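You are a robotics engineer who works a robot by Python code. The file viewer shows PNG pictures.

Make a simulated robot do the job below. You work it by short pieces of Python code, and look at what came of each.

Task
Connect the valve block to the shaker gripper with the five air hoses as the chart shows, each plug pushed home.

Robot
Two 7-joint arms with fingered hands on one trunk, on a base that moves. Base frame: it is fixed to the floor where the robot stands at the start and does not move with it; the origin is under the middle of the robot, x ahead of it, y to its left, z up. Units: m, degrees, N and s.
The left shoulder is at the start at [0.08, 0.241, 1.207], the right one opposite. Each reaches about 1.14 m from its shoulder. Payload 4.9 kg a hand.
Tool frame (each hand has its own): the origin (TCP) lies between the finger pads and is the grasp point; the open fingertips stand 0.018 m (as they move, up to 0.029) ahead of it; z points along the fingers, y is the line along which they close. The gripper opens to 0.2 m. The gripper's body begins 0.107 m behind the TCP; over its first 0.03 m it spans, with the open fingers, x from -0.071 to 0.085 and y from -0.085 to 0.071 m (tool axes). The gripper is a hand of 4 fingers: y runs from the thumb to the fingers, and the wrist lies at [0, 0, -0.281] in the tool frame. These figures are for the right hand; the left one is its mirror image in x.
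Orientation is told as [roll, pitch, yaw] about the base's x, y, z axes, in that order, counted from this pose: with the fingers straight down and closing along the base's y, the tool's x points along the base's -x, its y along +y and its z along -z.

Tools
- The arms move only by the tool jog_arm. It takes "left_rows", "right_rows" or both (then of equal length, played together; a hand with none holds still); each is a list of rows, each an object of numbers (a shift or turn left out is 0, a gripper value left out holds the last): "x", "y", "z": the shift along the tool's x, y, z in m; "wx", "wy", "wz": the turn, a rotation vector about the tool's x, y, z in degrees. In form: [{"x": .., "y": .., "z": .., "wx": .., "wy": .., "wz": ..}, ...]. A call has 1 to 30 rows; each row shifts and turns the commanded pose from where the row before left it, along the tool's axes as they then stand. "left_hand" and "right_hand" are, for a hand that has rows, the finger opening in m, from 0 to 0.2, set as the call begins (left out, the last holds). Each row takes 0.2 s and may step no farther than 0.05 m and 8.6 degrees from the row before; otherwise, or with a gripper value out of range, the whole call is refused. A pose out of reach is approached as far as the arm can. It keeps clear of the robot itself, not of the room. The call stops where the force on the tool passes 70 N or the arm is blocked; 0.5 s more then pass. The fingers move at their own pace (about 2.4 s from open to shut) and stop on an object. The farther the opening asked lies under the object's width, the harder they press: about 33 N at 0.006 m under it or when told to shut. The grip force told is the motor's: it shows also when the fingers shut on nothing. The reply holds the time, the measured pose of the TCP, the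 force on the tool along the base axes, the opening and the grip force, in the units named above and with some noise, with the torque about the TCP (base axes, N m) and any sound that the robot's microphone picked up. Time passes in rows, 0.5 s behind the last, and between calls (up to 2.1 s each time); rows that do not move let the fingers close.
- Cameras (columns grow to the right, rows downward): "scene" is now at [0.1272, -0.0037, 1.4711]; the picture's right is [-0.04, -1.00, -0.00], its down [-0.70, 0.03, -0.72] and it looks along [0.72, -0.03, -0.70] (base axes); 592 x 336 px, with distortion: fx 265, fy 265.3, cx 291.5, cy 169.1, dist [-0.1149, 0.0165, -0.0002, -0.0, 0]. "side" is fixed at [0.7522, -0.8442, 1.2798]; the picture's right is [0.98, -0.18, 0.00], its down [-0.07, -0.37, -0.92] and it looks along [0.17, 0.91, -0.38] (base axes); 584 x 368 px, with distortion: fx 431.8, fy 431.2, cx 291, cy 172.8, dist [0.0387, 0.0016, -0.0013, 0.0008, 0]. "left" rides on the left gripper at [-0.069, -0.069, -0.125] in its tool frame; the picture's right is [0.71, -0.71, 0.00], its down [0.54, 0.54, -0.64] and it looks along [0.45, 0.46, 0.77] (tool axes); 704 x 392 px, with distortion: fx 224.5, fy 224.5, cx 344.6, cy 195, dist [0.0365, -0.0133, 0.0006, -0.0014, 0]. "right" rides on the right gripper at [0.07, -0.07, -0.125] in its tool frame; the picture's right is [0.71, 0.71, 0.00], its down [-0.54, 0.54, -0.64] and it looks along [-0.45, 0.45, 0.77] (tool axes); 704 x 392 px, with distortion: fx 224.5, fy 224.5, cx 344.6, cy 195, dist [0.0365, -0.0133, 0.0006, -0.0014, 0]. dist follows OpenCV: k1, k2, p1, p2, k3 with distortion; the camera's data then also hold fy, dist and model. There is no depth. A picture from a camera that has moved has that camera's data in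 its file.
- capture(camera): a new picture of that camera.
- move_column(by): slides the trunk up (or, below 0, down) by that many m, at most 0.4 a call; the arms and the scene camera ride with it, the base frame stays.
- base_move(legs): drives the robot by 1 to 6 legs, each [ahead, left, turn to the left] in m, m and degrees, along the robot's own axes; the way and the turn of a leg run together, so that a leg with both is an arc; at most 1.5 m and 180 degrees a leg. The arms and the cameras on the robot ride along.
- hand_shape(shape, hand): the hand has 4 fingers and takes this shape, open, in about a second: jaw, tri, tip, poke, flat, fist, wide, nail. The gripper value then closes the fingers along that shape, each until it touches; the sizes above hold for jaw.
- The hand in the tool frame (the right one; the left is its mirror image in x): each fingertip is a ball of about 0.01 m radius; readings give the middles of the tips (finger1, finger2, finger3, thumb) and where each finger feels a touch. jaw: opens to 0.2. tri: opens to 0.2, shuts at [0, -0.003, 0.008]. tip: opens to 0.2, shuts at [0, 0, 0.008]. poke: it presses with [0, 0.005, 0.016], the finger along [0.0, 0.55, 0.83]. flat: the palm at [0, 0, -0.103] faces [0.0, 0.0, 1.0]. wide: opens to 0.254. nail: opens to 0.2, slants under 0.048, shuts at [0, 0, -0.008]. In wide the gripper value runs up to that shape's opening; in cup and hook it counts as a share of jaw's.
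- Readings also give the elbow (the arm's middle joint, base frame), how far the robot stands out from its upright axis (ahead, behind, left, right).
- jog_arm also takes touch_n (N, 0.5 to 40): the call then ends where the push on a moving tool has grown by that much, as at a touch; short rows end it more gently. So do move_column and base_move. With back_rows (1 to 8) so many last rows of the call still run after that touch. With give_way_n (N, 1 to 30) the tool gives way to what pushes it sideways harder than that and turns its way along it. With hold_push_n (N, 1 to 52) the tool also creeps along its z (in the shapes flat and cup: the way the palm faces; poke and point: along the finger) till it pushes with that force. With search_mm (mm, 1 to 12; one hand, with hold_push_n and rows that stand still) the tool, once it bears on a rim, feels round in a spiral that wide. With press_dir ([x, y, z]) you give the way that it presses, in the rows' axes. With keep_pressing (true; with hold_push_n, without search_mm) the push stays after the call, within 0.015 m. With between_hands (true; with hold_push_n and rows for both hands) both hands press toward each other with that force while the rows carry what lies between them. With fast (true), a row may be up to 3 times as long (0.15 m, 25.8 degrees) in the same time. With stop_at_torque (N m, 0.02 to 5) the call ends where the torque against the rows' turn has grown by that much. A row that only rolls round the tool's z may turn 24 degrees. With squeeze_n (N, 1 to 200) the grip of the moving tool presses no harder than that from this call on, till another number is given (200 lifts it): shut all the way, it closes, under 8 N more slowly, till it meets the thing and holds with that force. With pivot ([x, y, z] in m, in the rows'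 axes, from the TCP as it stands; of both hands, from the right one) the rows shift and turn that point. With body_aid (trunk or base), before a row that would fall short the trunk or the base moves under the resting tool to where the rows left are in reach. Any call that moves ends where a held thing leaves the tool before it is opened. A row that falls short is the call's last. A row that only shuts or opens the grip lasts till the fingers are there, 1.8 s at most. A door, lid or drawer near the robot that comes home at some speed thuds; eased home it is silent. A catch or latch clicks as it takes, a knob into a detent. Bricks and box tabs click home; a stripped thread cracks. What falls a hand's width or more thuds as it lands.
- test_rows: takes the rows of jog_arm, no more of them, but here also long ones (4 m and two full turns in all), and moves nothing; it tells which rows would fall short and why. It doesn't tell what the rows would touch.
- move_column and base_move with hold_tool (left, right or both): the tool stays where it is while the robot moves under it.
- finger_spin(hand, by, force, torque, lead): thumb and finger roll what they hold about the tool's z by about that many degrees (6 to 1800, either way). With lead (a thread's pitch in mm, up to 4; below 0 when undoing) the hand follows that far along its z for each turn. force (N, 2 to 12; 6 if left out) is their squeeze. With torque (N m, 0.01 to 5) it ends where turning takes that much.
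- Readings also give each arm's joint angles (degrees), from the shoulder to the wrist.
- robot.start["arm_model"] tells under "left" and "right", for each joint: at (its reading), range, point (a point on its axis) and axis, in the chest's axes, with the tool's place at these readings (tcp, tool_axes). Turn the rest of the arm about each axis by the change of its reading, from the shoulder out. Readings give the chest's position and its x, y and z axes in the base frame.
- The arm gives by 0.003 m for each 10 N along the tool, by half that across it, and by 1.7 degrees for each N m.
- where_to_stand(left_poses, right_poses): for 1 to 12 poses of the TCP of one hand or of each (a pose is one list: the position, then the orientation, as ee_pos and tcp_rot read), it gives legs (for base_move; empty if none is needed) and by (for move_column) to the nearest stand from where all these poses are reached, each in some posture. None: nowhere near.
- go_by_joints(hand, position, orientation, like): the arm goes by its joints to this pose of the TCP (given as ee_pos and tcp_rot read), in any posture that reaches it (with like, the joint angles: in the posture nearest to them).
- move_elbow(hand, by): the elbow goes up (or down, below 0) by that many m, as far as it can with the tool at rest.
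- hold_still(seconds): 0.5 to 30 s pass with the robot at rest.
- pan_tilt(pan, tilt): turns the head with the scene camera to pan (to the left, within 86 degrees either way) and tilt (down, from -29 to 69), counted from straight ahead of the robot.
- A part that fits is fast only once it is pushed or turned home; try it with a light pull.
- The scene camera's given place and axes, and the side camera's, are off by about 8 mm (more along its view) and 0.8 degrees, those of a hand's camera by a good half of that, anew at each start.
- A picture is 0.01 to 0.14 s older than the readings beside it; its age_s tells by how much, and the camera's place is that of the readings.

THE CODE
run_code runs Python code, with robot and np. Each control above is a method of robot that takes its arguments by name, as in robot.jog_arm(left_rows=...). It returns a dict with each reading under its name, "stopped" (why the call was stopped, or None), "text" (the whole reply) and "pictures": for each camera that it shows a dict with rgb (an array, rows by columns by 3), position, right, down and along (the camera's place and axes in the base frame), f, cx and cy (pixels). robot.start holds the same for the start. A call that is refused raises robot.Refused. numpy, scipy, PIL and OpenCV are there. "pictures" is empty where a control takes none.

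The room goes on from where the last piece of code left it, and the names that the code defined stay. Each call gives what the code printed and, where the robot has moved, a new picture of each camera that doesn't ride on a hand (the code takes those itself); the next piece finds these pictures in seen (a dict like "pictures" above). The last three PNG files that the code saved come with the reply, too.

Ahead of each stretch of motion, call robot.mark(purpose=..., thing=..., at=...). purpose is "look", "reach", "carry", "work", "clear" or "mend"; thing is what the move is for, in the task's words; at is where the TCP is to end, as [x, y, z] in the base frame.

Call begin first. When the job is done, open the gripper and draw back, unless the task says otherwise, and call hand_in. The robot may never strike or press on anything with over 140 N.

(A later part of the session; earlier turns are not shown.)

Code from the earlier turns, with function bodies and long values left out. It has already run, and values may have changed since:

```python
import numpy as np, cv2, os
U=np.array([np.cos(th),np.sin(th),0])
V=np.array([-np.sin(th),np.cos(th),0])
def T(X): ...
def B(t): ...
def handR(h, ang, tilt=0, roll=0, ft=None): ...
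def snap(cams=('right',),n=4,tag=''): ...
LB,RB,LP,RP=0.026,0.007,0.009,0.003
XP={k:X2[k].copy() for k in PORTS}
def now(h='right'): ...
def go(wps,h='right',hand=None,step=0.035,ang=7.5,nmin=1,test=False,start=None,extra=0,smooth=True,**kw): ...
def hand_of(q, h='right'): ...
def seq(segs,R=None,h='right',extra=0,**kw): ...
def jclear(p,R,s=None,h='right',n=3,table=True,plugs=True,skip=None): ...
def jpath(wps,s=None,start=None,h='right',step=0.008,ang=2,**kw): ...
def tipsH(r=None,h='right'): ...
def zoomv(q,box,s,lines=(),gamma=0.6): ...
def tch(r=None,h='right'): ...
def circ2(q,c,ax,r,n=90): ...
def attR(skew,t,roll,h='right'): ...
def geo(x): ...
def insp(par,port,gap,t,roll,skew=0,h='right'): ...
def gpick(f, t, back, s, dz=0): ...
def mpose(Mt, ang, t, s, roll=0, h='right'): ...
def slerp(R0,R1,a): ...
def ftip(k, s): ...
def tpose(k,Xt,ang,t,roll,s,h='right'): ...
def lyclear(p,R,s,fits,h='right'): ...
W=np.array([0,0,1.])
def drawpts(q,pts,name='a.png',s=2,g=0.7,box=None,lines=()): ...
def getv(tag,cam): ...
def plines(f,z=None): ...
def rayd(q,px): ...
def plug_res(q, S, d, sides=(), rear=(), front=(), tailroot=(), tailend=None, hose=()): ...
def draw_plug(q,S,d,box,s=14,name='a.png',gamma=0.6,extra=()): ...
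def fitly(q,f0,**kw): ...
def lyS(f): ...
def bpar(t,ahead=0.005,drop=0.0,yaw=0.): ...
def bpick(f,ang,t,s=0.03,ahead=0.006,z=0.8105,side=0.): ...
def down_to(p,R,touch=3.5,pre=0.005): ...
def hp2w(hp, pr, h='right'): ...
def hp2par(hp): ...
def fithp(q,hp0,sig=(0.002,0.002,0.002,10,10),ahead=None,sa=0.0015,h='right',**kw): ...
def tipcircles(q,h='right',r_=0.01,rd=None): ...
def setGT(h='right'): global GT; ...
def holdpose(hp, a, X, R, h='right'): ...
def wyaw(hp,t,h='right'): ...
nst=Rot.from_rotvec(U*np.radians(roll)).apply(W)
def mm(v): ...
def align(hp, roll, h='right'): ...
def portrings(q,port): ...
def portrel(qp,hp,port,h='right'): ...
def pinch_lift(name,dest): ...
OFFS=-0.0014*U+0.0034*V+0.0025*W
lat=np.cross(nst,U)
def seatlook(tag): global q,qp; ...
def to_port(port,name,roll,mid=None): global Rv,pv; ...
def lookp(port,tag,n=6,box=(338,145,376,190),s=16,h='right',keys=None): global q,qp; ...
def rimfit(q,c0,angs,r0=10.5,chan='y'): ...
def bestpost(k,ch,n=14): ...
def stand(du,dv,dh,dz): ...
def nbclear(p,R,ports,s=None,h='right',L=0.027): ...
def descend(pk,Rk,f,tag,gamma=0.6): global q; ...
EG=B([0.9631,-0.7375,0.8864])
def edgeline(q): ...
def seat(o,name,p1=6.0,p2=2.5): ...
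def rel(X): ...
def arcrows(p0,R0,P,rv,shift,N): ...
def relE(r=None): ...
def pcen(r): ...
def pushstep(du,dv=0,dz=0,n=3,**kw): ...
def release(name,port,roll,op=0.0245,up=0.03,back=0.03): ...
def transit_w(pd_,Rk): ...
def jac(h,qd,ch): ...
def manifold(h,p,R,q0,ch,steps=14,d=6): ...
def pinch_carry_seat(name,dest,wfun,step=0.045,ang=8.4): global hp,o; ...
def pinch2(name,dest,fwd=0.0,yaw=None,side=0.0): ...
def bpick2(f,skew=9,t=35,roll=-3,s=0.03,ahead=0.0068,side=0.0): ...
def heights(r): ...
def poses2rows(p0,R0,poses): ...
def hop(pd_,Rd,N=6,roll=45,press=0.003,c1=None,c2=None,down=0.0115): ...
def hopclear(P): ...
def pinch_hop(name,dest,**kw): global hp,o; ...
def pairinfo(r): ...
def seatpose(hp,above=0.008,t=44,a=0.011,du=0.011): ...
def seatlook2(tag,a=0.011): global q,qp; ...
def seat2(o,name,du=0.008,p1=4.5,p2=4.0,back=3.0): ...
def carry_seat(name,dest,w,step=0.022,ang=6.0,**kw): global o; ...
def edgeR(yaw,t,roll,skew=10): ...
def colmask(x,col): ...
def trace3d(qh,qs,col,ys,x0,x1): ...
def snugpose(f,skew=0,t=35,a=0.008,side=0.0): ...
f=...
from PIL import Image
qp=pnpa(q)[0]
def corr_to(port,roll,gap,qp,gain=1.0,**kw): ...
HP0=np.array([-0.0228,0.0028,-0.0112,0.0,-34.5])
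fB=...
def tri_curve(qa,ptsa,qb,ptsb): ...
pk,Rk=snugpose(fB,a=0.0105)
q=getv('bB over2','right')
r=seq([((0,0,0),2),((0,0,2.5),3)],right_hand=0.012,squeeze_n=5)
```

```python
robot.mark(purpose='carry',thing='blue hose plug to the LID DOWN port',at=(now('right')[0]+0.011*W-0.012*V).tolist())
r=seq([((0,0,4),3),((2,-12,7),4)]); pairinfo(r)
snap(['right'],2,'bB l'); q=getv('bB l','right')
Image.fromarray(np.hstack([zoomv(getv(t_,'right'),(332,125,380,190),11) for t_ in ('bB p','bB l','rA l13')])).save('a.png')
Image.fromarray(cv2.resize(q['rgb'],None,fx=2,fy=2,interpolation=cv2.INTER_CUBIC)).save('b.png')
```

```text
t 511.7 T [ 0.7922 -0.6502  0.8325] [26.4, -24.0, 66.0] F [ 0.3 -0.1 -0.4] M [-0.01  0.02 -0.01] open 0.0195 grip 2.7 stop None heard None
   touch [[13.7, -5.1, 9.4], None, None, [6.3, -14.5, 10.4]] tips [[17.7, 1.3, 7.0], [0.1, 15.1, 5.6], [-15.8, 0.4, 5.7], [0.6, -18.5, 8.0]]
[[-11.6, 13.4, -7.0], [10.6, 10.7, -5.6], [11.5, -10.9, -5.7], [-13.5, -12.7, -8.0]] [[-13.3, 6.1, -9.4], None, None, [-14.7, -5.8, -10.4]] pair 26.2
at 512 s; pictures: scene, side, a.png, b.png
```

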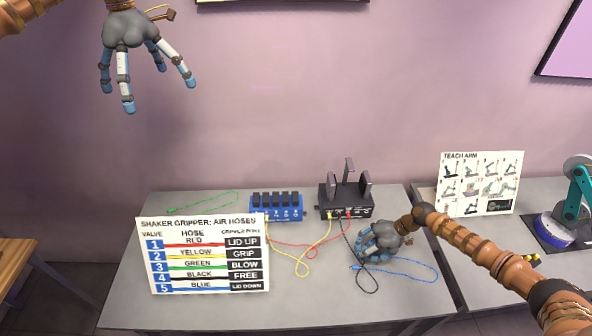

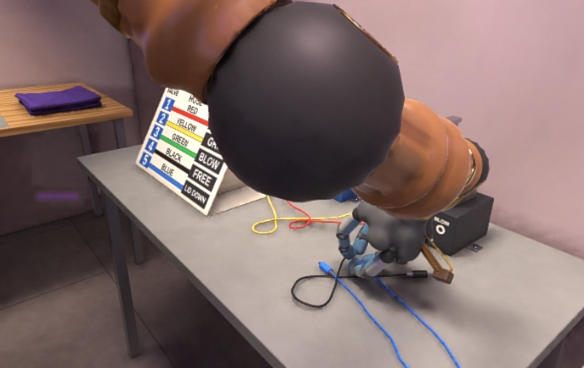

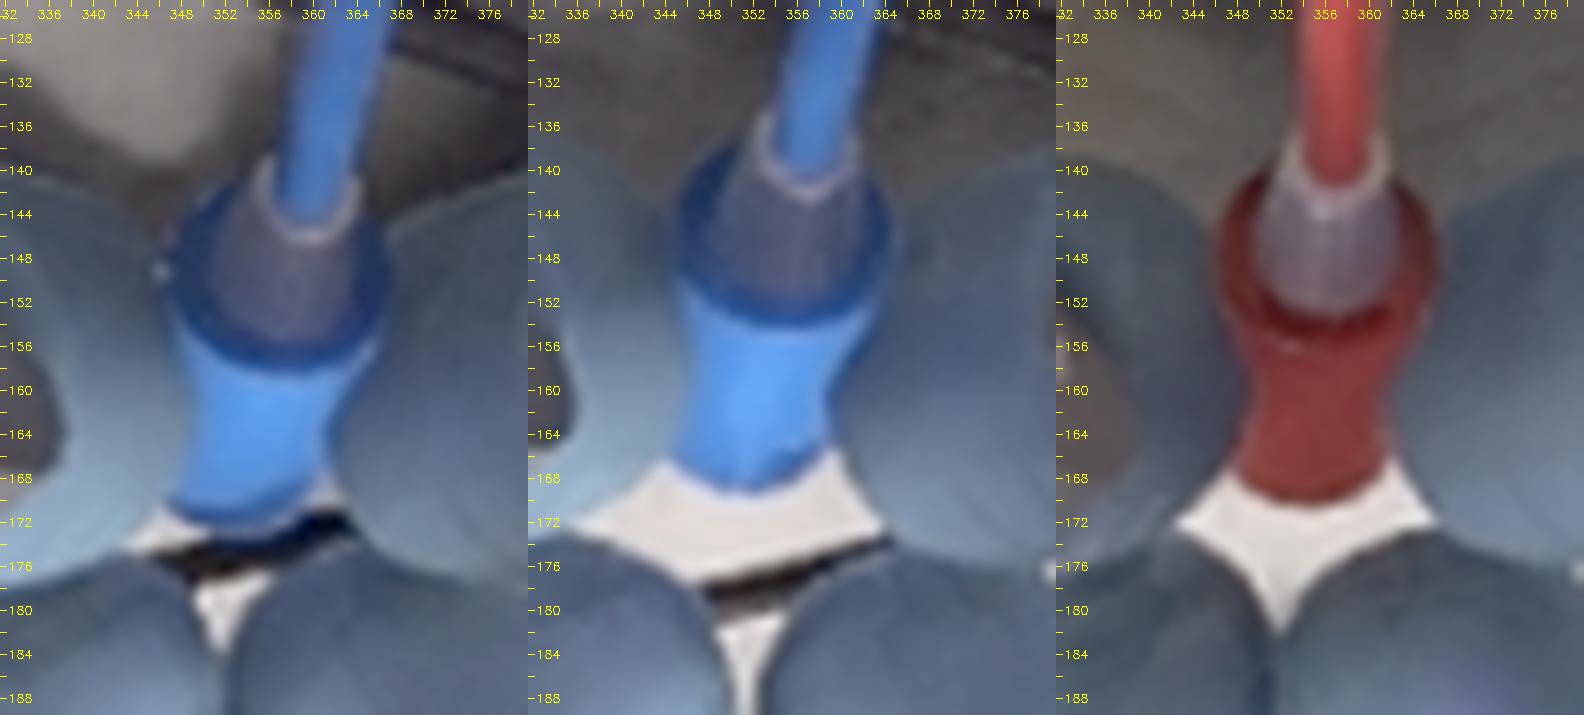

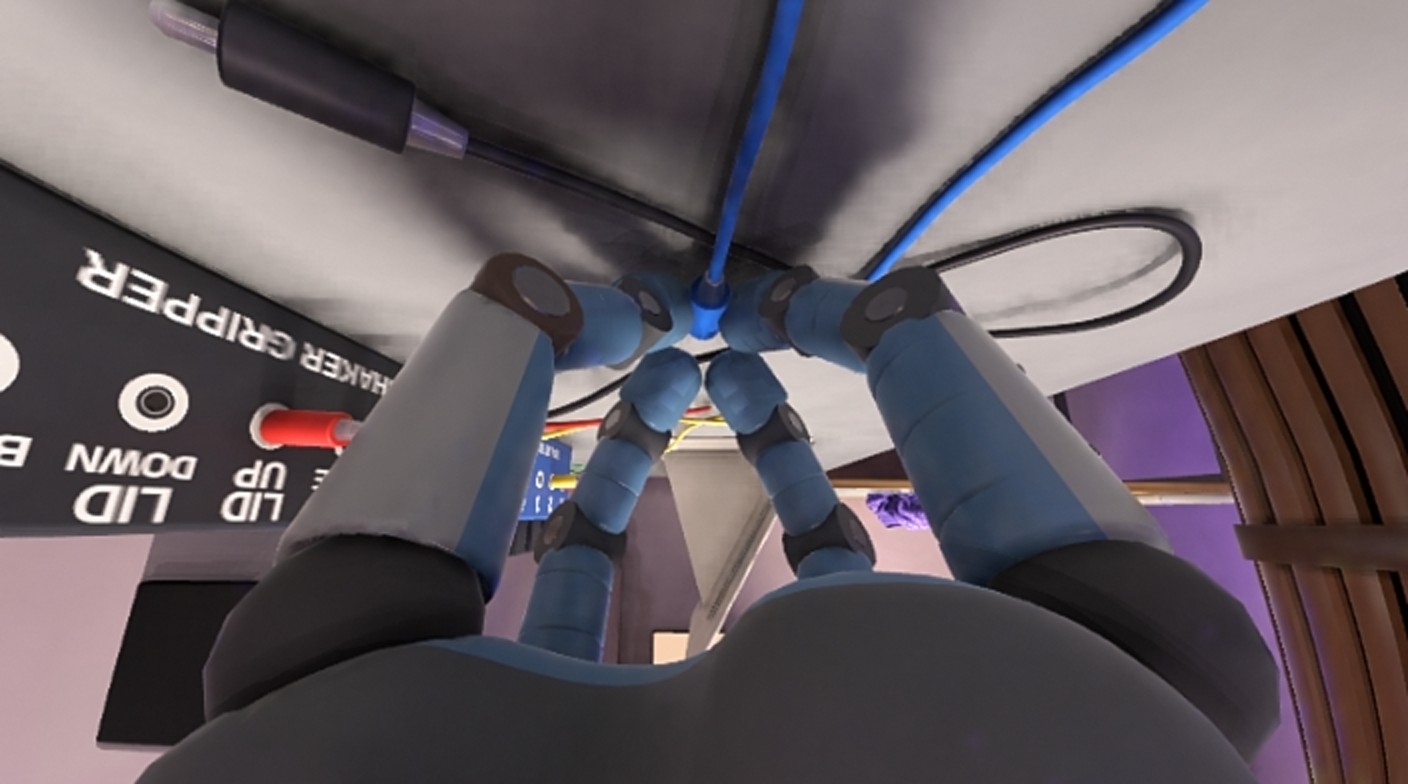

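```python
setGT()
hp=fithp(q,HP0,ahead=0.008,sa=0.003,rear=[(344.8,145.5),(364.8,145.5),(347.5,139.3),(349,152.3),(355,154.4),(360.5,152.8)],front=[(346,167.8),(351,169.4),(356.5,168)])
E0=EG.copy()
ps,Rs_=seatpose(hp,above=0.008,t=47,a=0.011,du=0.010); print(T(ps))
w=[(B([0.826,-0.660,0.850]),handR('right',68,37)),(B([0.882,-0.705,0.882]),attR(37,41,10)),(B([0.930,-0.752,0.909]),attR(11,45,33)),(ps,Rs_)]
print(jpath(w,None)); go(w,step=0.014,ang=4.5,test=True)
```

```text
hp [-23.7   1.8 -12.1  -4.8 -33. ] sd [1.  0.2 1.7 1.2 0.7] | pinch ahead of shoulder 6.9, axis below tip line 10.0 | world yaw 84.2 pitch 1.9 rms 0.11
[ 0.9684 -0.7619  0.9148]
[(9.1, 'table', 'LR2', 0.02), (12.9, 'base', 'LR2', 0.98), (36.1, 'jawR', 'LL2', 1.0), (53.9, 'padR', 'LL2', 1.0), (64.1, 'plugG3', 'UR2', 0.36)]
25 every row is in reach
right fingertips at the last pose, as now bent (base frame): [[1.204, -0.192, 0.916], [1.223, -0.197, 0.926], [1.231, -0.21, 0.911], [1.213, -0.207, 0.895]]
at 512 s; pictures: scene, side
```

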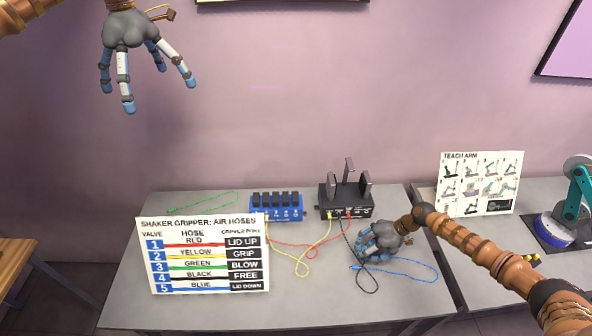

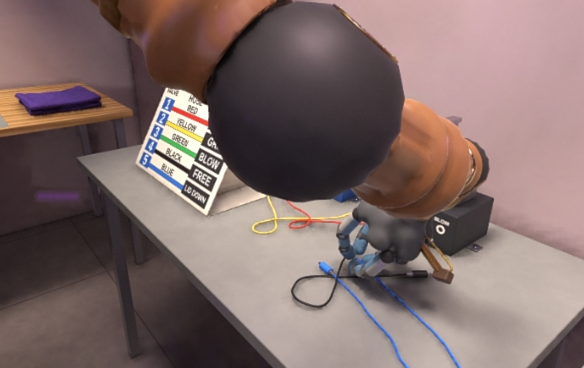

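```python
robot.mark(purpose='carry',thing='blue hose plug to LID DOWN, by way of the block edge',at=ps.tolist())
r=go(w,step=0.014,ang=4.5); pairinfo(r)
o=seatlook2('bB seat pre')
Image.fromarray(cv2.resize(q['rgb'],None,fx=2,fy=2,interpolation=cv2.INTER_CUBIC)).save('b.png')
```

```text
t 517.2 stop None | T [ 0.9708 -0.7603  0.9141] rpy [63.5, 6.1, -28.8] F [-0.1 -0.3 -0.5] M [ 0.02 -0.    0.01] open 0.0195 grip 3.0 q [74.7, 41.4, -86.1, 70.1, 105.3, -36.9, -68.6] elb [ 0.37 -0.87  1.16] {'right_touch': [[0.014, -0.0048, 0.0099], None, None, [0.0053, -0.0139, 0.0099]], "right joints allow a turn about the tool's z of": [270.0, -100.0]}
 settled [ 0.969  -0.7609  0.9148] err [ 0.6  0.9 -0. ] [-0.04 -0.26  0.36]
[[-11.6, 13.4, -7.0], [10.6, 10.7, -5.6], [11.5, -10.9, -5.7], [-13.5, -12.7, -8.0]] [[-13.3, 6.5, -9.9], None, None, [-13.6, -6.1, -9.9]] pair 26.2
arcs {'G4': 43, 'G5': 33} shift [-0.5  2.  -1.9] [-0.02 -0.02  0.14] rms mm 0.09 radii 9.15 5.07
pinch u 0.0098 above 0.0076 lateral 0.0001
at 517 s; pictures: scene, side, a.png, b.png
```

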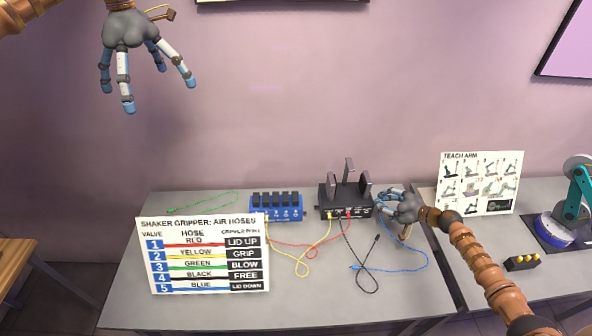

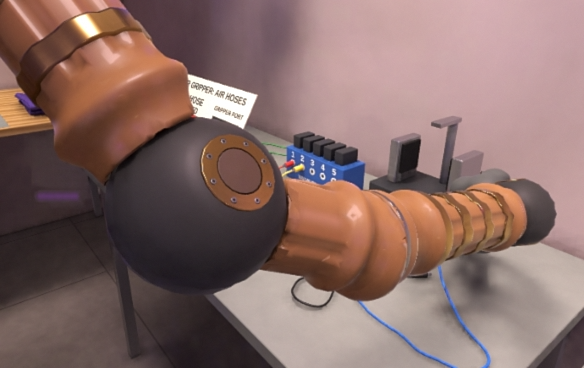

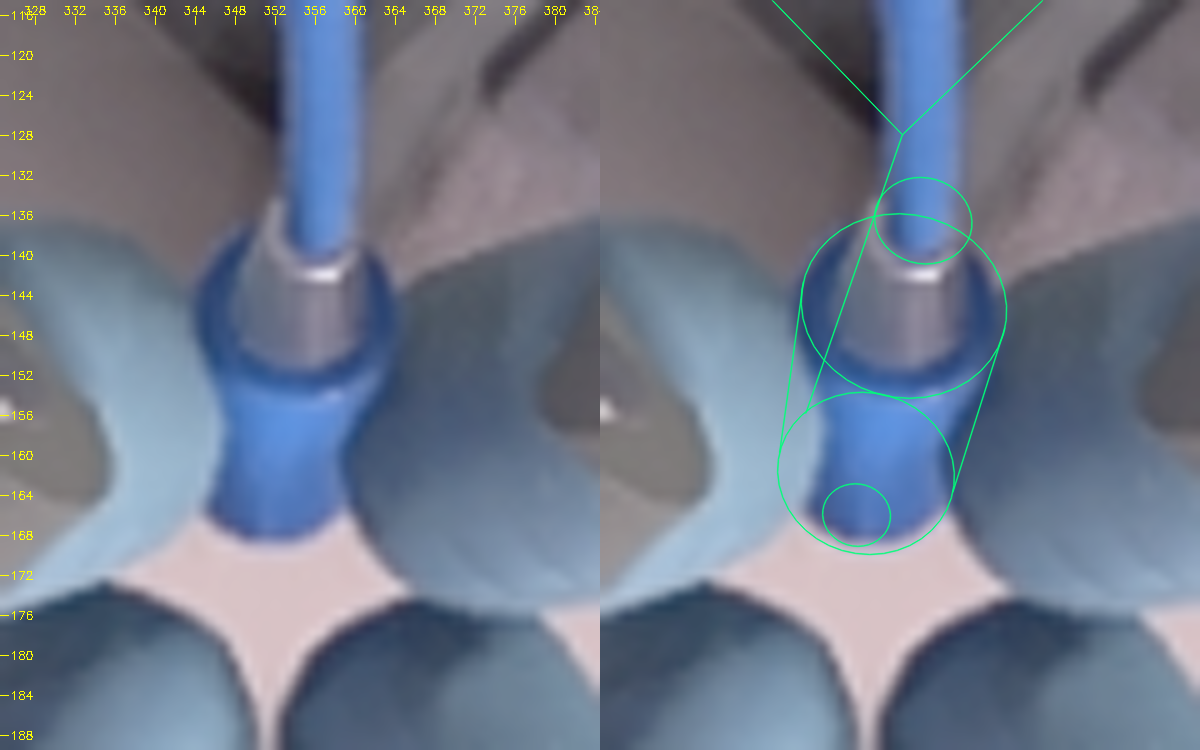

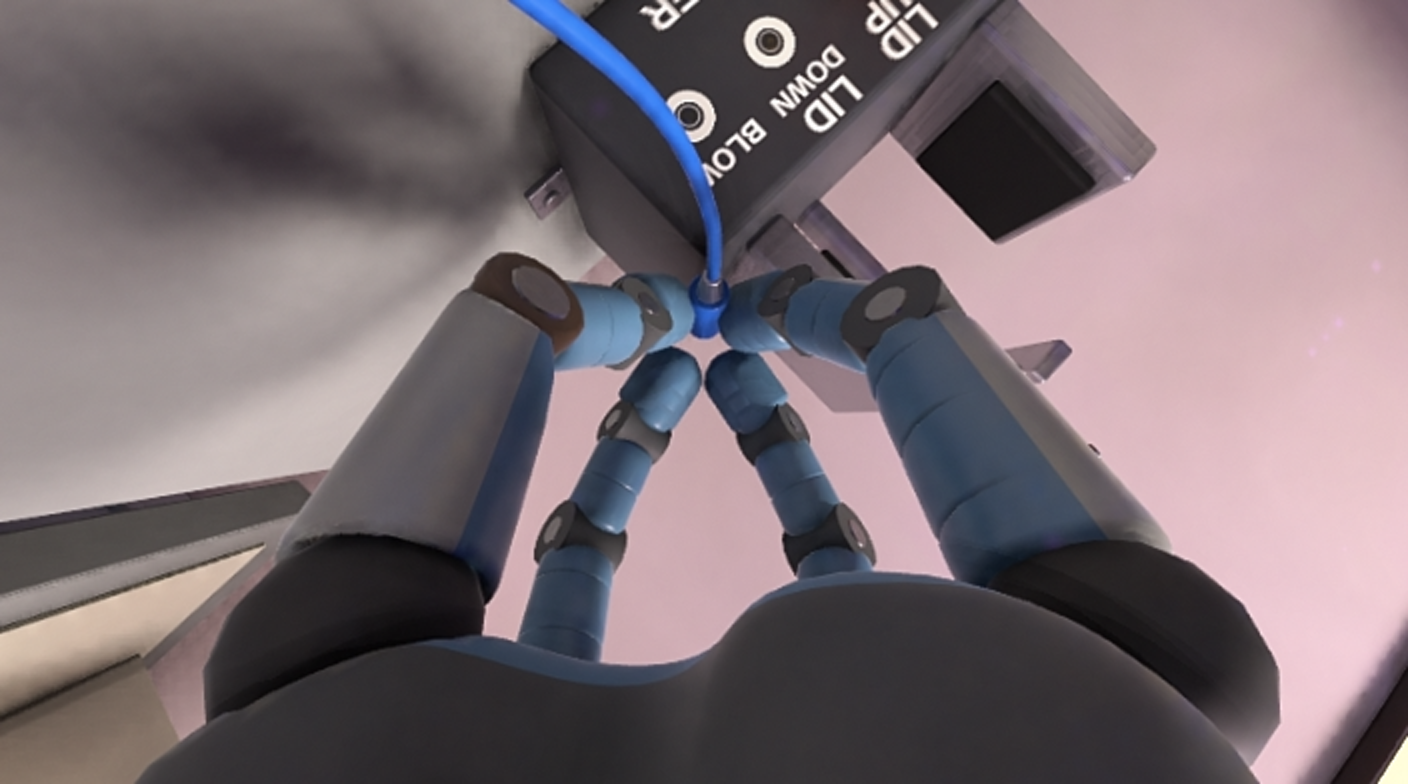

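```python
ok=seat2(o,'blue',du=0.011,p1=4.5,p2=5.5,back=0.0); print(ok)
snap(['right'],2,'bB seated'); Image.fromarray(zoomv(getv('bB seated','right'),(325,125,385,190),12)).save('b.png')
```

```text
t 518.7 T [ 0.9728 -0.7538  0.9074] [63.6, 6.0, -29.0] F [ 0.9 -2.6  1.9] M [-0.03 -0.01  0.01] open 0.0193 grip 4.5 stop None heard None
   touch [[14.0, -4.5, 8.9], None, None, [6.0, -12.7, 8.7]] tips [[16.2, 2.8, 6.5], [0.1, 15.1, 5.6], [-15.8, 0.4, 5.7], [0.1, -18.0, 7.8]]
[[-9.5, 13.4, -6.5], [10.6, 10.7, -5.6], [11.5, -10.9, -5.7], [-12.8, -12.7, -7.8]] [[-13.1, 6.7, -8.9], None, None, [-13.2, -4.7, -8.7]] Fn 3.2
t 519.9 T [ 0.9724 -0.7523  0.9042] [63.6, 5.9, -29.1] F [-0.5 -7.1  4.4] M [-0.05 -0.01  0.01] open 0.0199 grip 2.9 stop None heard None
   touch [[13.5, -1.2, 7.9], None, None, [4.6, -12.2, 7.7]] tips [[15.9, 4.4, 5.8], [0.2, 14.1, 4.8], [-14.7, 0.0, 5.2], [0.7, -17.2, 6.4]]
[[-8.1, 14.4, -5.8], [9.8, 10.1, -4.8], [10.4, -10.4, -5.2], [-12.7, -11.7, -6.4]] [[-10.4, 8.7, -7.9], None, None, [-11.9, -5.4, -7.7]] F [-0.5 -7.1  4.4] Fn 8.2
True
at 520 s; pictures: scene, side, b.png
```

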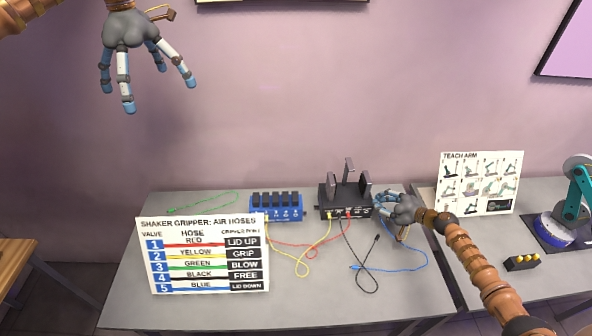

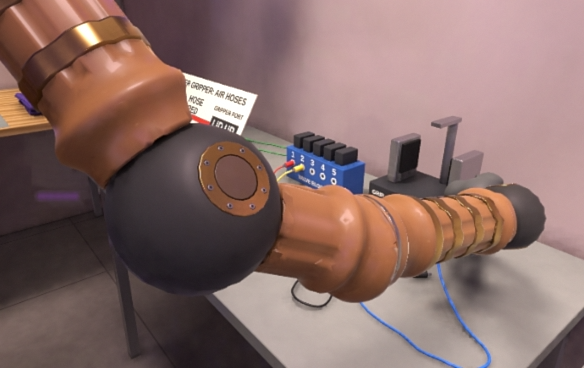

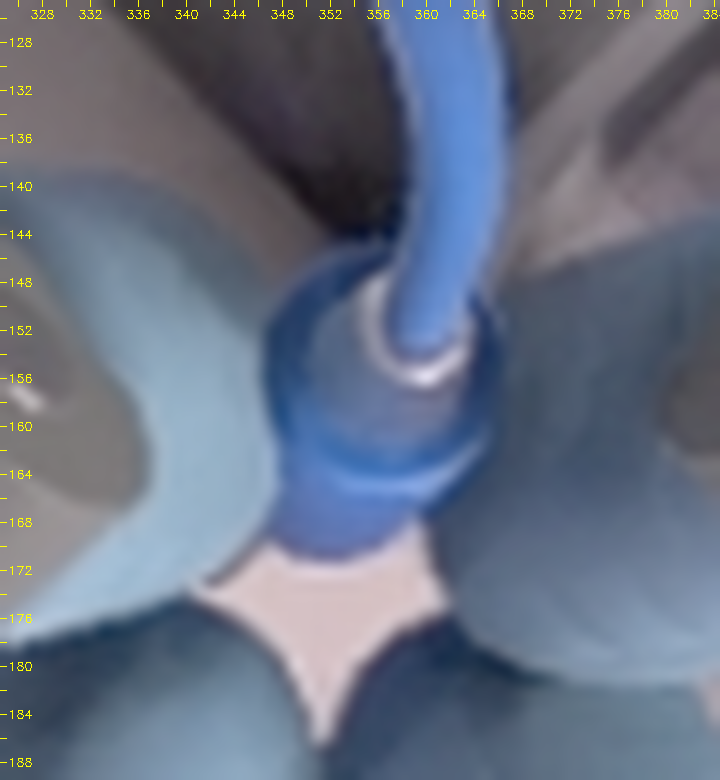

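```python
r=seq([(mm(-0.0045*nst-0.001*U+0.0012*lat),4)],squeeze_n=3,touch_n=12)
pairinfo(r); print('Fn %.1f Fl %.1f'%(np.dot(r['right_force'],nst),np.dot(r['right_force'],lat)))
snap(['right'],3,'bB seated2'); Image.fromarray(zoomv(getv('bB seated2','right'),(325,125,385,190),12)).save('b.png')
```

```text
t 521.0 T [ 0.9711 -0.7461  0.9029] [63.6, 5.9, -28.9] F [-1.4 -4.5  4. ] M [-0.05  0.04  0.01] open 0.0199 grip 2.9 stop None heard None
   touch [[11.2, 1.4, 6.7], None, None, [4.3, -16.3, 13.2]] tips [[15.7, 5.9, 5.8], [-0.5, 15.3, 6.8], [-14.7, 0.0, 5.2], [0.4, -18.8, 7.5]]
[[-6.9, 15.3, -5.8], [11.2, 10.5, -6.8], [10.4, -10.4, -5.2], [-13.6, -13.0, -7.5]] [[-6.9, 8.9, -6.7], None, None, [-14.6, -8.5, -13.2]] pair 29.1
Fn 6.0 Fl -0.3
at 521 s; pictures: scene, side, b.png
```

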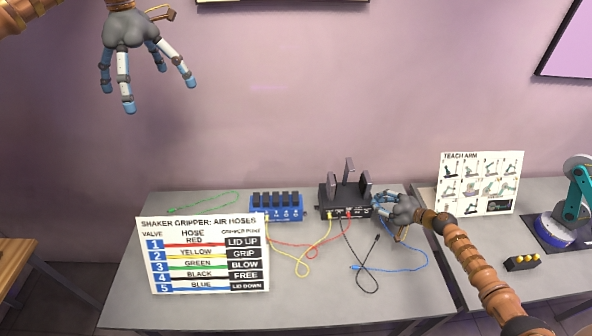

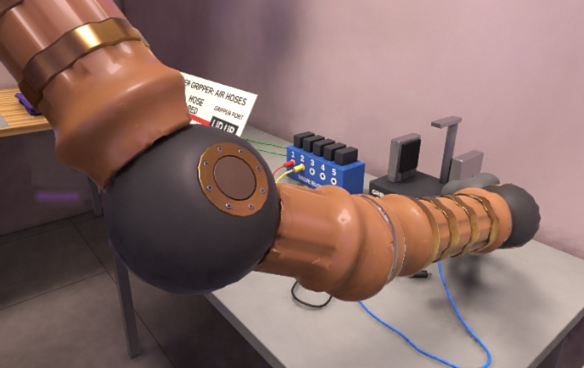

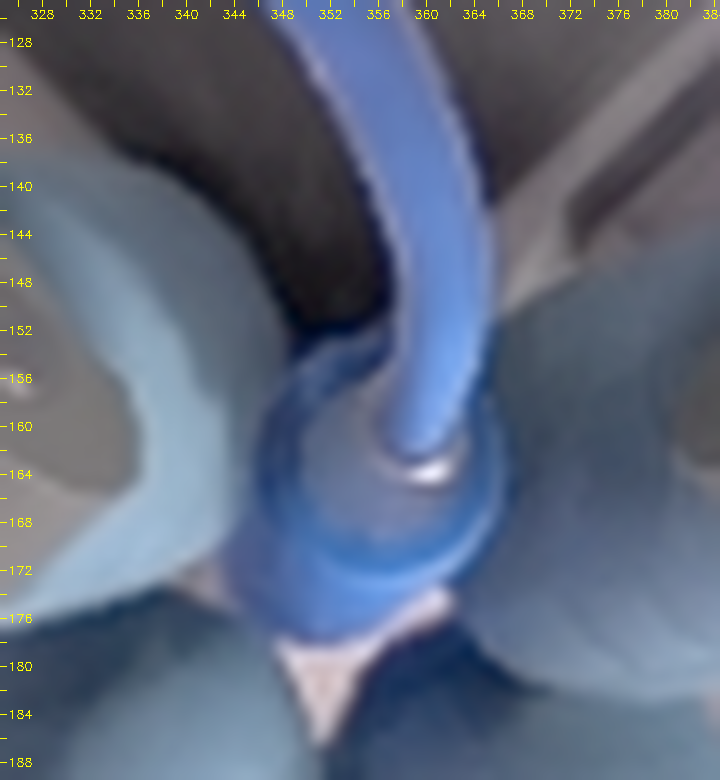

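```python
r=seq([((0,0,0),3)],right_hand=0.008,squeeze_n=18); pairinfo(r)
snap(['right'],3,'bB seated3'); q=getv('bB seated3','right'); Image.fromarray(zoomv(q,(330,135,380,190),14)).save('b.png')
```

```text
t 522.0 T [ 0.9712 -0.7462  0.9024] [63.6, 5.8, -29.2] F [ 0.2 -3.9  2.9] M [-0.04 -0.08 -0.09] open 0.0188 grip 17.8 stop None heard None
   touch [[8.7, 2.8, 5.0], None, [-6.4, 0.2, 8.7], [2.8, -11.1, 7.1]] tips [[14.3, 6.7, 4.9], [-0.9, 10.7, 4.7], [-10.5, -1.7, 4.0], [-0.4, -17.5, 6.8]]
[[-5.4, 14.8, -4.9], [8.2, 6.9, -4.7], [6.2, -8.6, -4.0], [-12.1, -12.7, -6.8]] [[-4.2, 8.1, -5.0], None, [4.7, -4.4, -8.7], [-9.8, -5.9, -7.1]] pair 28.4
at 522 s; pictures: scene, side, b.png
```

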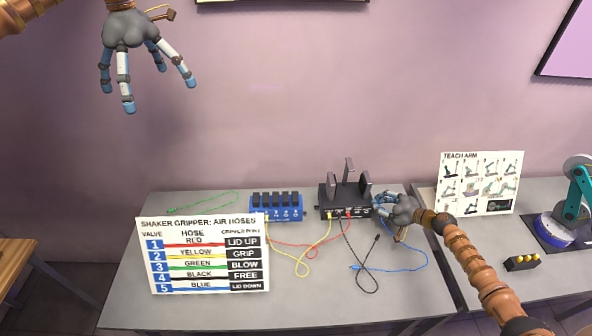

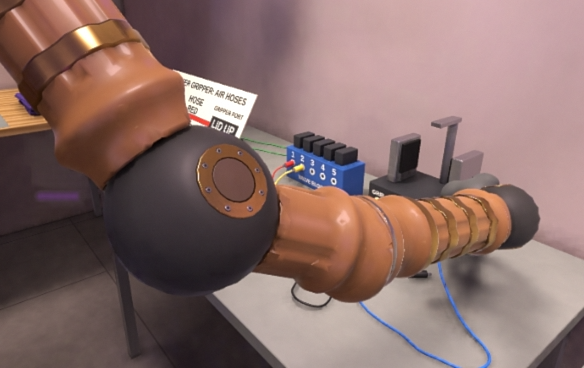

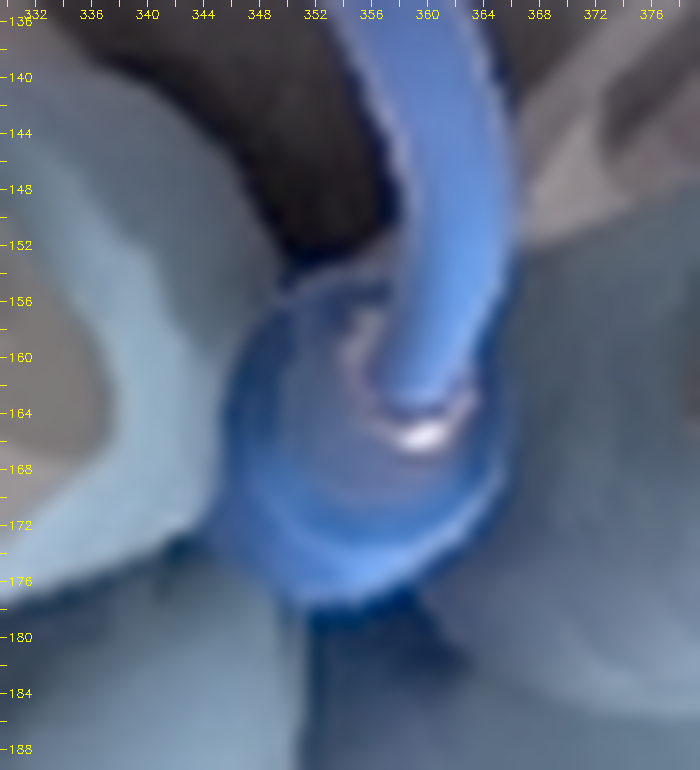

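```python
setGT()
hp=fithp(q,np.array([-0.0155,0.003,-0.0035,-6,-48]),ahead=0.006,sa=0.003,rear=[(345.5,164),(347.3,158),(352,154),(357,174.2),(363,171.8),(366.2,164)],front=[(345.5,174.5),(351,177.7)],tailend=(359,161))
hpn=hp.copy(); hp=hp+np.array([-0.001,0,0,2,-2.5])
Rv=align(hp,30); pv,_=holdpose(hp,LB+LP,XP['G4']+OFFS-0.010*U,Rv); pv=pv+B([0,-0.0025,0.001])
p1,R1=now('right'); print(T(p1),T(pv))
w=[(p1+0.011*nst-0.003*U,R1),(B([0.935,-0.745,0.906]),slerp(R1,Rv,0.25)),(pv-0.005*U-0.020*V+0.014*W,slerp(R1,Rv,0.85)),(pv,Rv)]
print(jpath(w,None))
pe,_=holdpose(hp,LB,XP['G4']+OFFS,Rv); print(jclear(pe,Rv,None,n=4))
```

```text
hp [-16.2   2.5  -0.4  -7.6 -49.3] sd [0.9 0.1 1.4 1.4 0.6] | pinch ahead of shoulder 9.1, axis below tip line 2.2 | world yaw 1.3 pitch -2.0 rms 0.27
[ 0.9705 -0.7477  0.902 ] [ 0.9272 -0.6756  0.861 ]
[(5.7, 'base', 'LR2', 0.06), (17.9, 'plugG3', 'LL2', 1.0), (20.4, 'table', 'LR0', 1.0), (30.9, 'jawR', 'LL2', 0.06), (48.4, 'padR', 'LL2', 0.06)]
[(-1.7, 'base', 'UL2'), (10.2, 'plugG3', 'LL2'), (19.4, 'table', 'LR0'), (40.2, 'jawR', 'UR1')]
at 522 s; pictures: none, as the robot has not moved
```

```python
robot.mark(purpose='carry',thing='blue hose plug to LID DOWN',at=pv.tolist())
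r=go(w,step=0.022,ang=6); pairinfo(r); setGT()
e=lookp('G4','blue G4 a',box=(335,138,380,190),s=14,keys=['G5','V5','V4','V3'])
```

```text
t 523.9 stop None | T [ 0.9274 -0.6698  0.8595] rpy [58.7, -7.6, -32.7] F [-0.1 -0.4 -0.5] M [0.   0.   0.02] open 0.0187 grip 18.1 q [84.4, 34.8, -102.8, 85.2, 59.6, -21.9, -37.8] elb [ 0.31 -0.84  1.12] {'right_touch': [[0.0097, 0.0031, 0.005], None, None, [0.0026, -0.0119, 0.0055]], "right joints allow a turn about the tool's z of": [240.0, -310.0]}
 settled [ 0.9258 -0.6705  0.8593] err [-1.3  5.1 -1.6] [0.44 0.61 0.03]
[[-5.4, 14.8, -4.9], [7.5, 6.2, -3.9], [5.5, -9.1, -4.0], [-12.1, -12.7, -6.8]] [[-4.7, 9.1, -5.0], None, None, [-10.3, -6.6, -5.5]] pair 28.4
arcs {'G5': 22, 'V5': 48} shift [ 0.3  2.3 -2.5] [-0.   -0.02  0.11] rms mm 0.23 radii 9.15 4.97
tip rel port: depth -11.8 v 2.4 z -0.2 | yaw 0.2 pitch -0.9
at 524 s; pictures: scene, side, a.png
```

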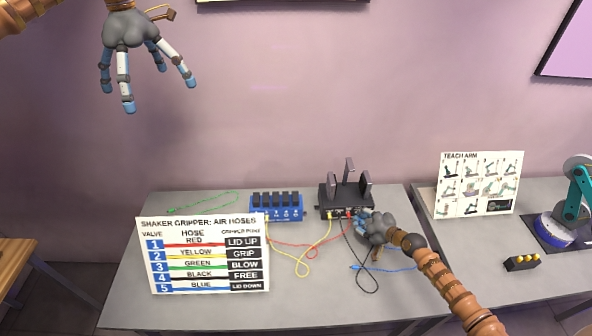

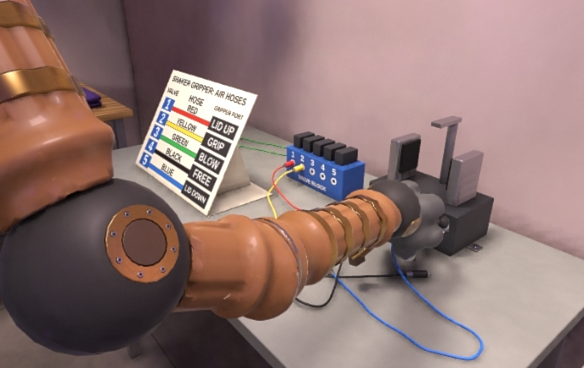

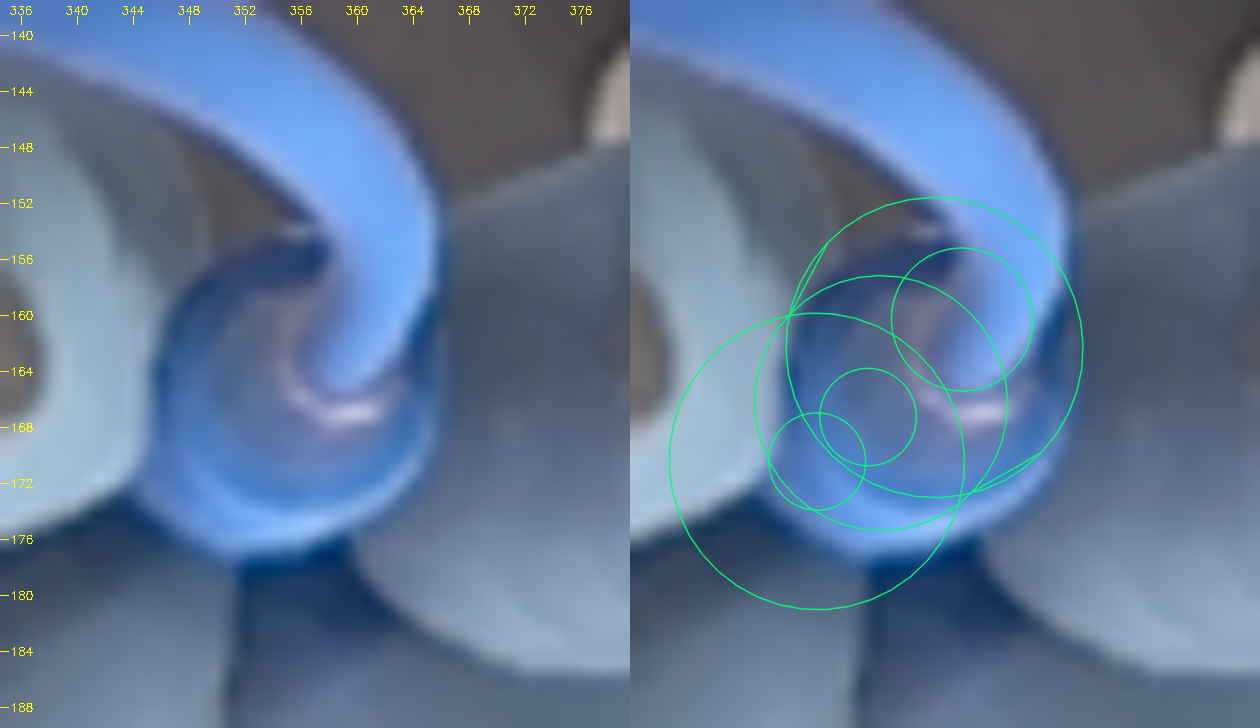

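```python
hp=fithp(q,hpn,ahead=0.007,sa=0.003,rear=[(345.3,164.5),(347.5,158),(353,154.6),(356.5,174.9),(363,172.3),(366.2,165)],front=[(345.3,174.3),(351,177.7)],tailend=(359,162.4))
e=portrel(qp,hp,'G4')
pt,Rt=corr_to('G4',30,0.0045,qp)
r=go([(pt,Rt)],step=0.006,ang=2.5,touch_n=4); pairinfo(r); setGT()
e=lookp('G4','blue G4 b',box=(335,138,380,190),s=14,keys=['G5','V5','V4','V3'])
```

```text
hp [-16.2   2.4   0.6  -8.  -50.7] sd [0.9 0.1 1.4 1.4 0.6] | pinch ahead of shoulder 9.8, axis below tip line 1.8 | world yaw -1.8 pitch -0.6 rms 0.28
tip rel port: depth -11.9 v 0.5 z 1.0 | yaw -1.6 pitch -0.9
move [ 7.5 -1.1 -1.3] [-0.4 -0.8  1.6] [(12.4, 'base', 'UR2'), (12.6, 'plugG3', 'LL2'), (18.3, 'table', 'LR0')]
t 524.7 stop None | T [ 0.9348 -0.672   0.858 ] rpy [59.2, -8.5, -30.8] F [ 1.2  0.3 -0.9] M [0.01 0.03 0.03] open 0.0187 grip 18.0 q [81.4, 38.0, -103.7, 83.0, 66.5, -18.9, -42.4] elb [ 0.33 -0.85  1.13] {'right_touch': [[0.0095, 0.0039, 0.0053], None, None, [0.002, -0.0114, 0.0059]], "right joints allow a turn about the tool's z of": [240.0, -320.0]}
 settled [ 0.9349 -0.6732  0.8581] err [ 1.6 -1.6  0. ] [-0.26 -0.03  0.14]
[[-5.4, 14.8, -4.9], [7.5, 6.2, -3.9], [5.5, -9.1, -4.0], [-12.1, -12.7, -6.8]] [[-4.0, 9.5, -5.3], None, None, [-9.5, -6.6, -5.9]] pair 28.4
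arcs {'G5': 15, 'V5': 48, 'V4': 33} shift [-2.3  2.9 -2.4] [-0.07 -0.13  0.2 ] rms mm 0.11 radii 9.14 5.02
tip rel port: depth -5.3 v -1.2 z 0.2 | yaw 0.0 pitch 0.0
at 525 s; pictures: scene, side, a.png
```

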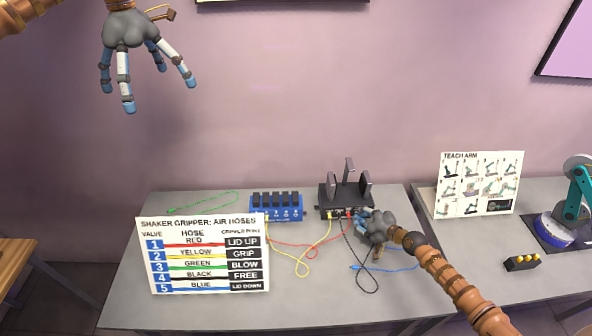

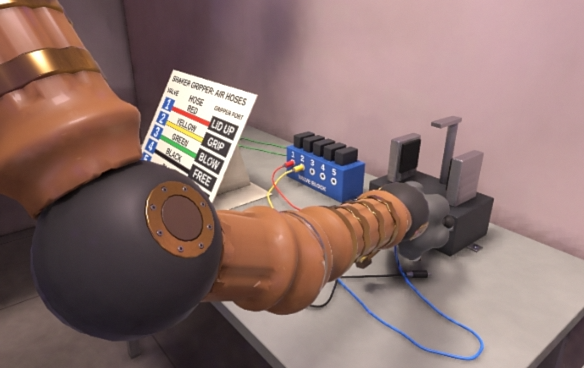

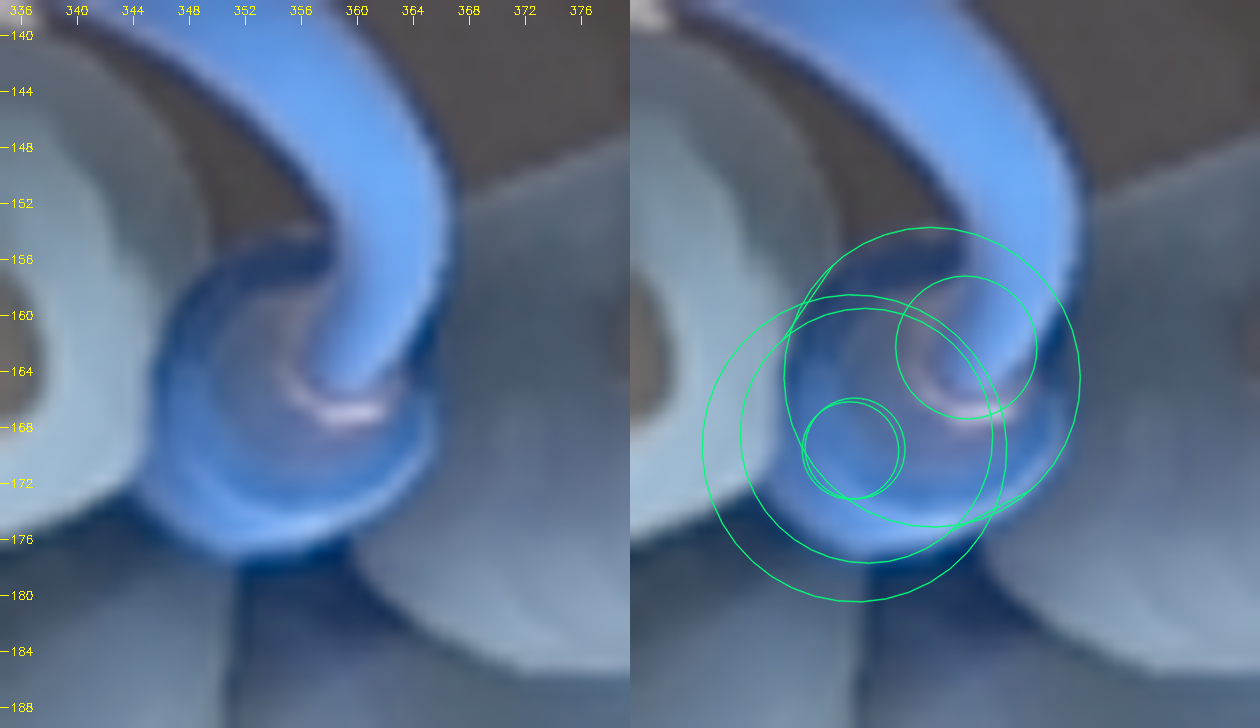

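```python
robot.mark(purpose='work',thing='blue hose plug into LID DOWN',at=(now('right')[0]+0.014*U).tolist())
r=seq([((3,1.3,0.2),2),((9,0,0),5)],touch_n=3); pairinfo(r)
e=lookp('G4','blue G4 c',box=(335,138,380,190),s=14,keys=['G5','V5','V4','V3'])
if r['stopped'] and -2<e@U*1000<6:
    r=pushstep(5,0.5,1.0,squeeze_n=26,touch_n=15)
    e=lookp('G4','blue G4 d',box=(335,138,380,190),s=14,keys=['G5','V5','V4','V3'])
```

```text
t 526.5 T [ 0.9432 -0.6714  0.8589] [59.1, -8.6, -31.0] F [-0.8 -0.   0.5] M [ 0.03 -0.03  0.  ] open 0.019 grip 16.5 stop stopped in row 6 (right hand): the force on the tool changed by as much as was asked; the commanded pose now lies on the row's line, as far along as the tool got heard None
   touch [[9.3, 3.3, 5.2], None, None, [3.3, -11.4, 5.8]] tips [[14.3, 6.7, 4.9], [-1.0, 9.2, 2.4], [-9.8, -2.7, 3.0], [-0.4, -17.5, 6.8]]
[[-5.4, 14.8, -4.9], [7.2, 5.8, -2.4], [5.0, -8.8, -3.0], [-12.1, -12.7, -6.8]] [[-4.2, 8.9, -5.2], None, None, [-10.4, -5.7, -5.8]] pair 28.4
arcs {'G5': 15, 'V5': 48} shift [-0.1  2.3 -3.8] [ 0.   -0.01  0.17] rms mm 0.07 radii 9.14 5.07
tip rel port: depth 2.7 v -0.3 z 1.1 | yaw 0.2 pitch 0.2
t 527.5 T [ 0.9447 -0.6714  0.8596] [59.1, -8.6, -31.0] F [-5.4 -2.5  3.4] M [-0.01 -0.    0.  ] open 0.0189 grip 25.8 stop None heard None
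   touch [[9.0, 2.5, 4.9], None, [-4.5, 0.4, 8.6], [3.1, -11.0, 6.2]] tips [[14.3, 6.7, 4.9], [-1.0, 9.2, 2.4], [-8.7, -3.1, 2.8], [0.2, -16.6, 6.0]]
    [[-5.4, 14.8, -4.9], [7.2, 5.8, -2.4], [4.0, -8.3, -2.8], [-11.9, -11.6, -6.0]] [[-4.6, 8.1, -4.9], None, [3.5, -2.9, -8.6], [-10.0, -5.6, -6.2]]
arcs {'G5': 14, 'V5': 48} shift [-0.1  2.  -1.9] [-0.01 -0.    0.21] rms mm 0.07 radii 9.15 5.05
tip rel port: depth 5.4 v -0.9 z 1.8 | yaw 0.3 pitch 0.0
at 527 s; pictures: scene, side, a.png
```

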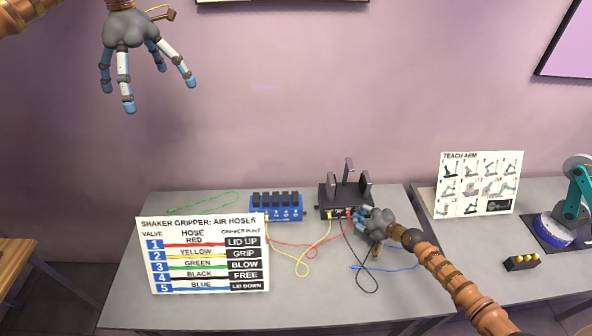

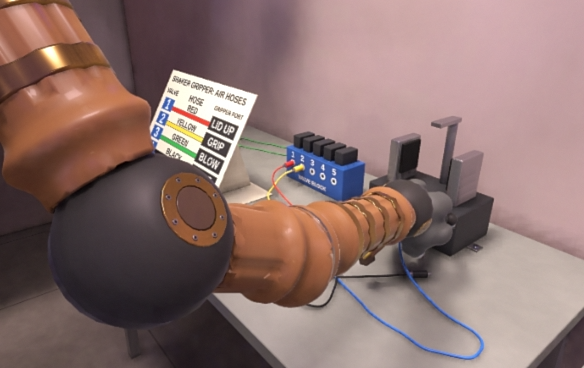

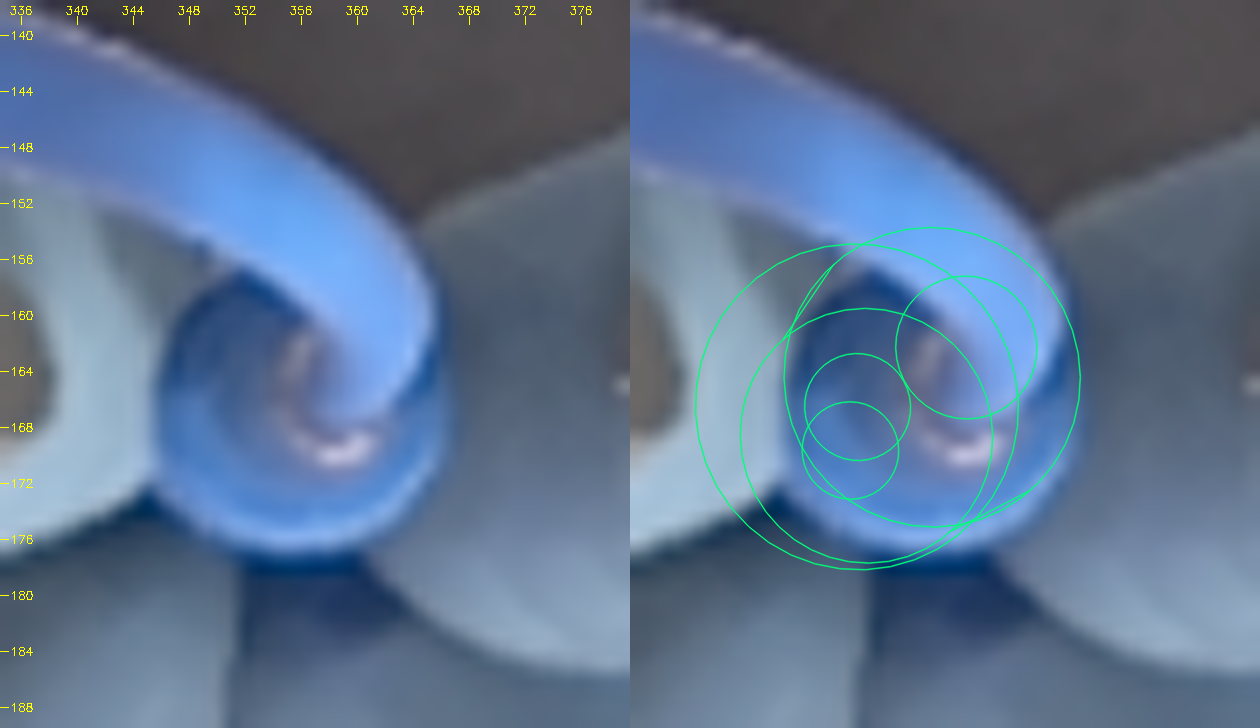

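```python
r=pushstep(5.5,-0.2,0.8,squeeze_n=26,touch_n=15)
e=lookp('G4','blue G4 e',box=(335,138,380,190),s=14,keys=['G5','V5','V4','V3'])
```

```text
t 528.4 T [ 0.9483 -0.6722  0.8607] [59.1, -8.4, -30.9] F [-14.3  -3.5   1.6] M [0.03 0.06 0.06] open 0.0192 grip 26.5 stop None heard None
   touch [[8.1, 3.1, 5.6], None, None, [1.8, -11.2, 5.7]] tips [[14.3, 6.7, 4.9], [0.2, 7.5, 2.2], [-8.2, -2.5, 1.6], [0.2, -16.6, 6.0]]
    [[-5.4, 14.8, -4.9], [5.2, 5.4, -2.2], [4.0, -7.6, -1.6], [-11.9, -11.6, -6.0]] [[-3.5, 7.9, -5.6], None, None, [-9.2, -6.6, -5.7]]
arcs {'G5': 15, 'V5': 41} shift [-0.3  1.2 -2.7] [0.01 0.03 0.31] rms mm 0.09 radii 9.10 4.95
tip rel port: depth 7.8 v -1.1 z 2.5 | yaw 0.3 pitch -0.1
at 528 s; pictures: scene, side, a.png
```

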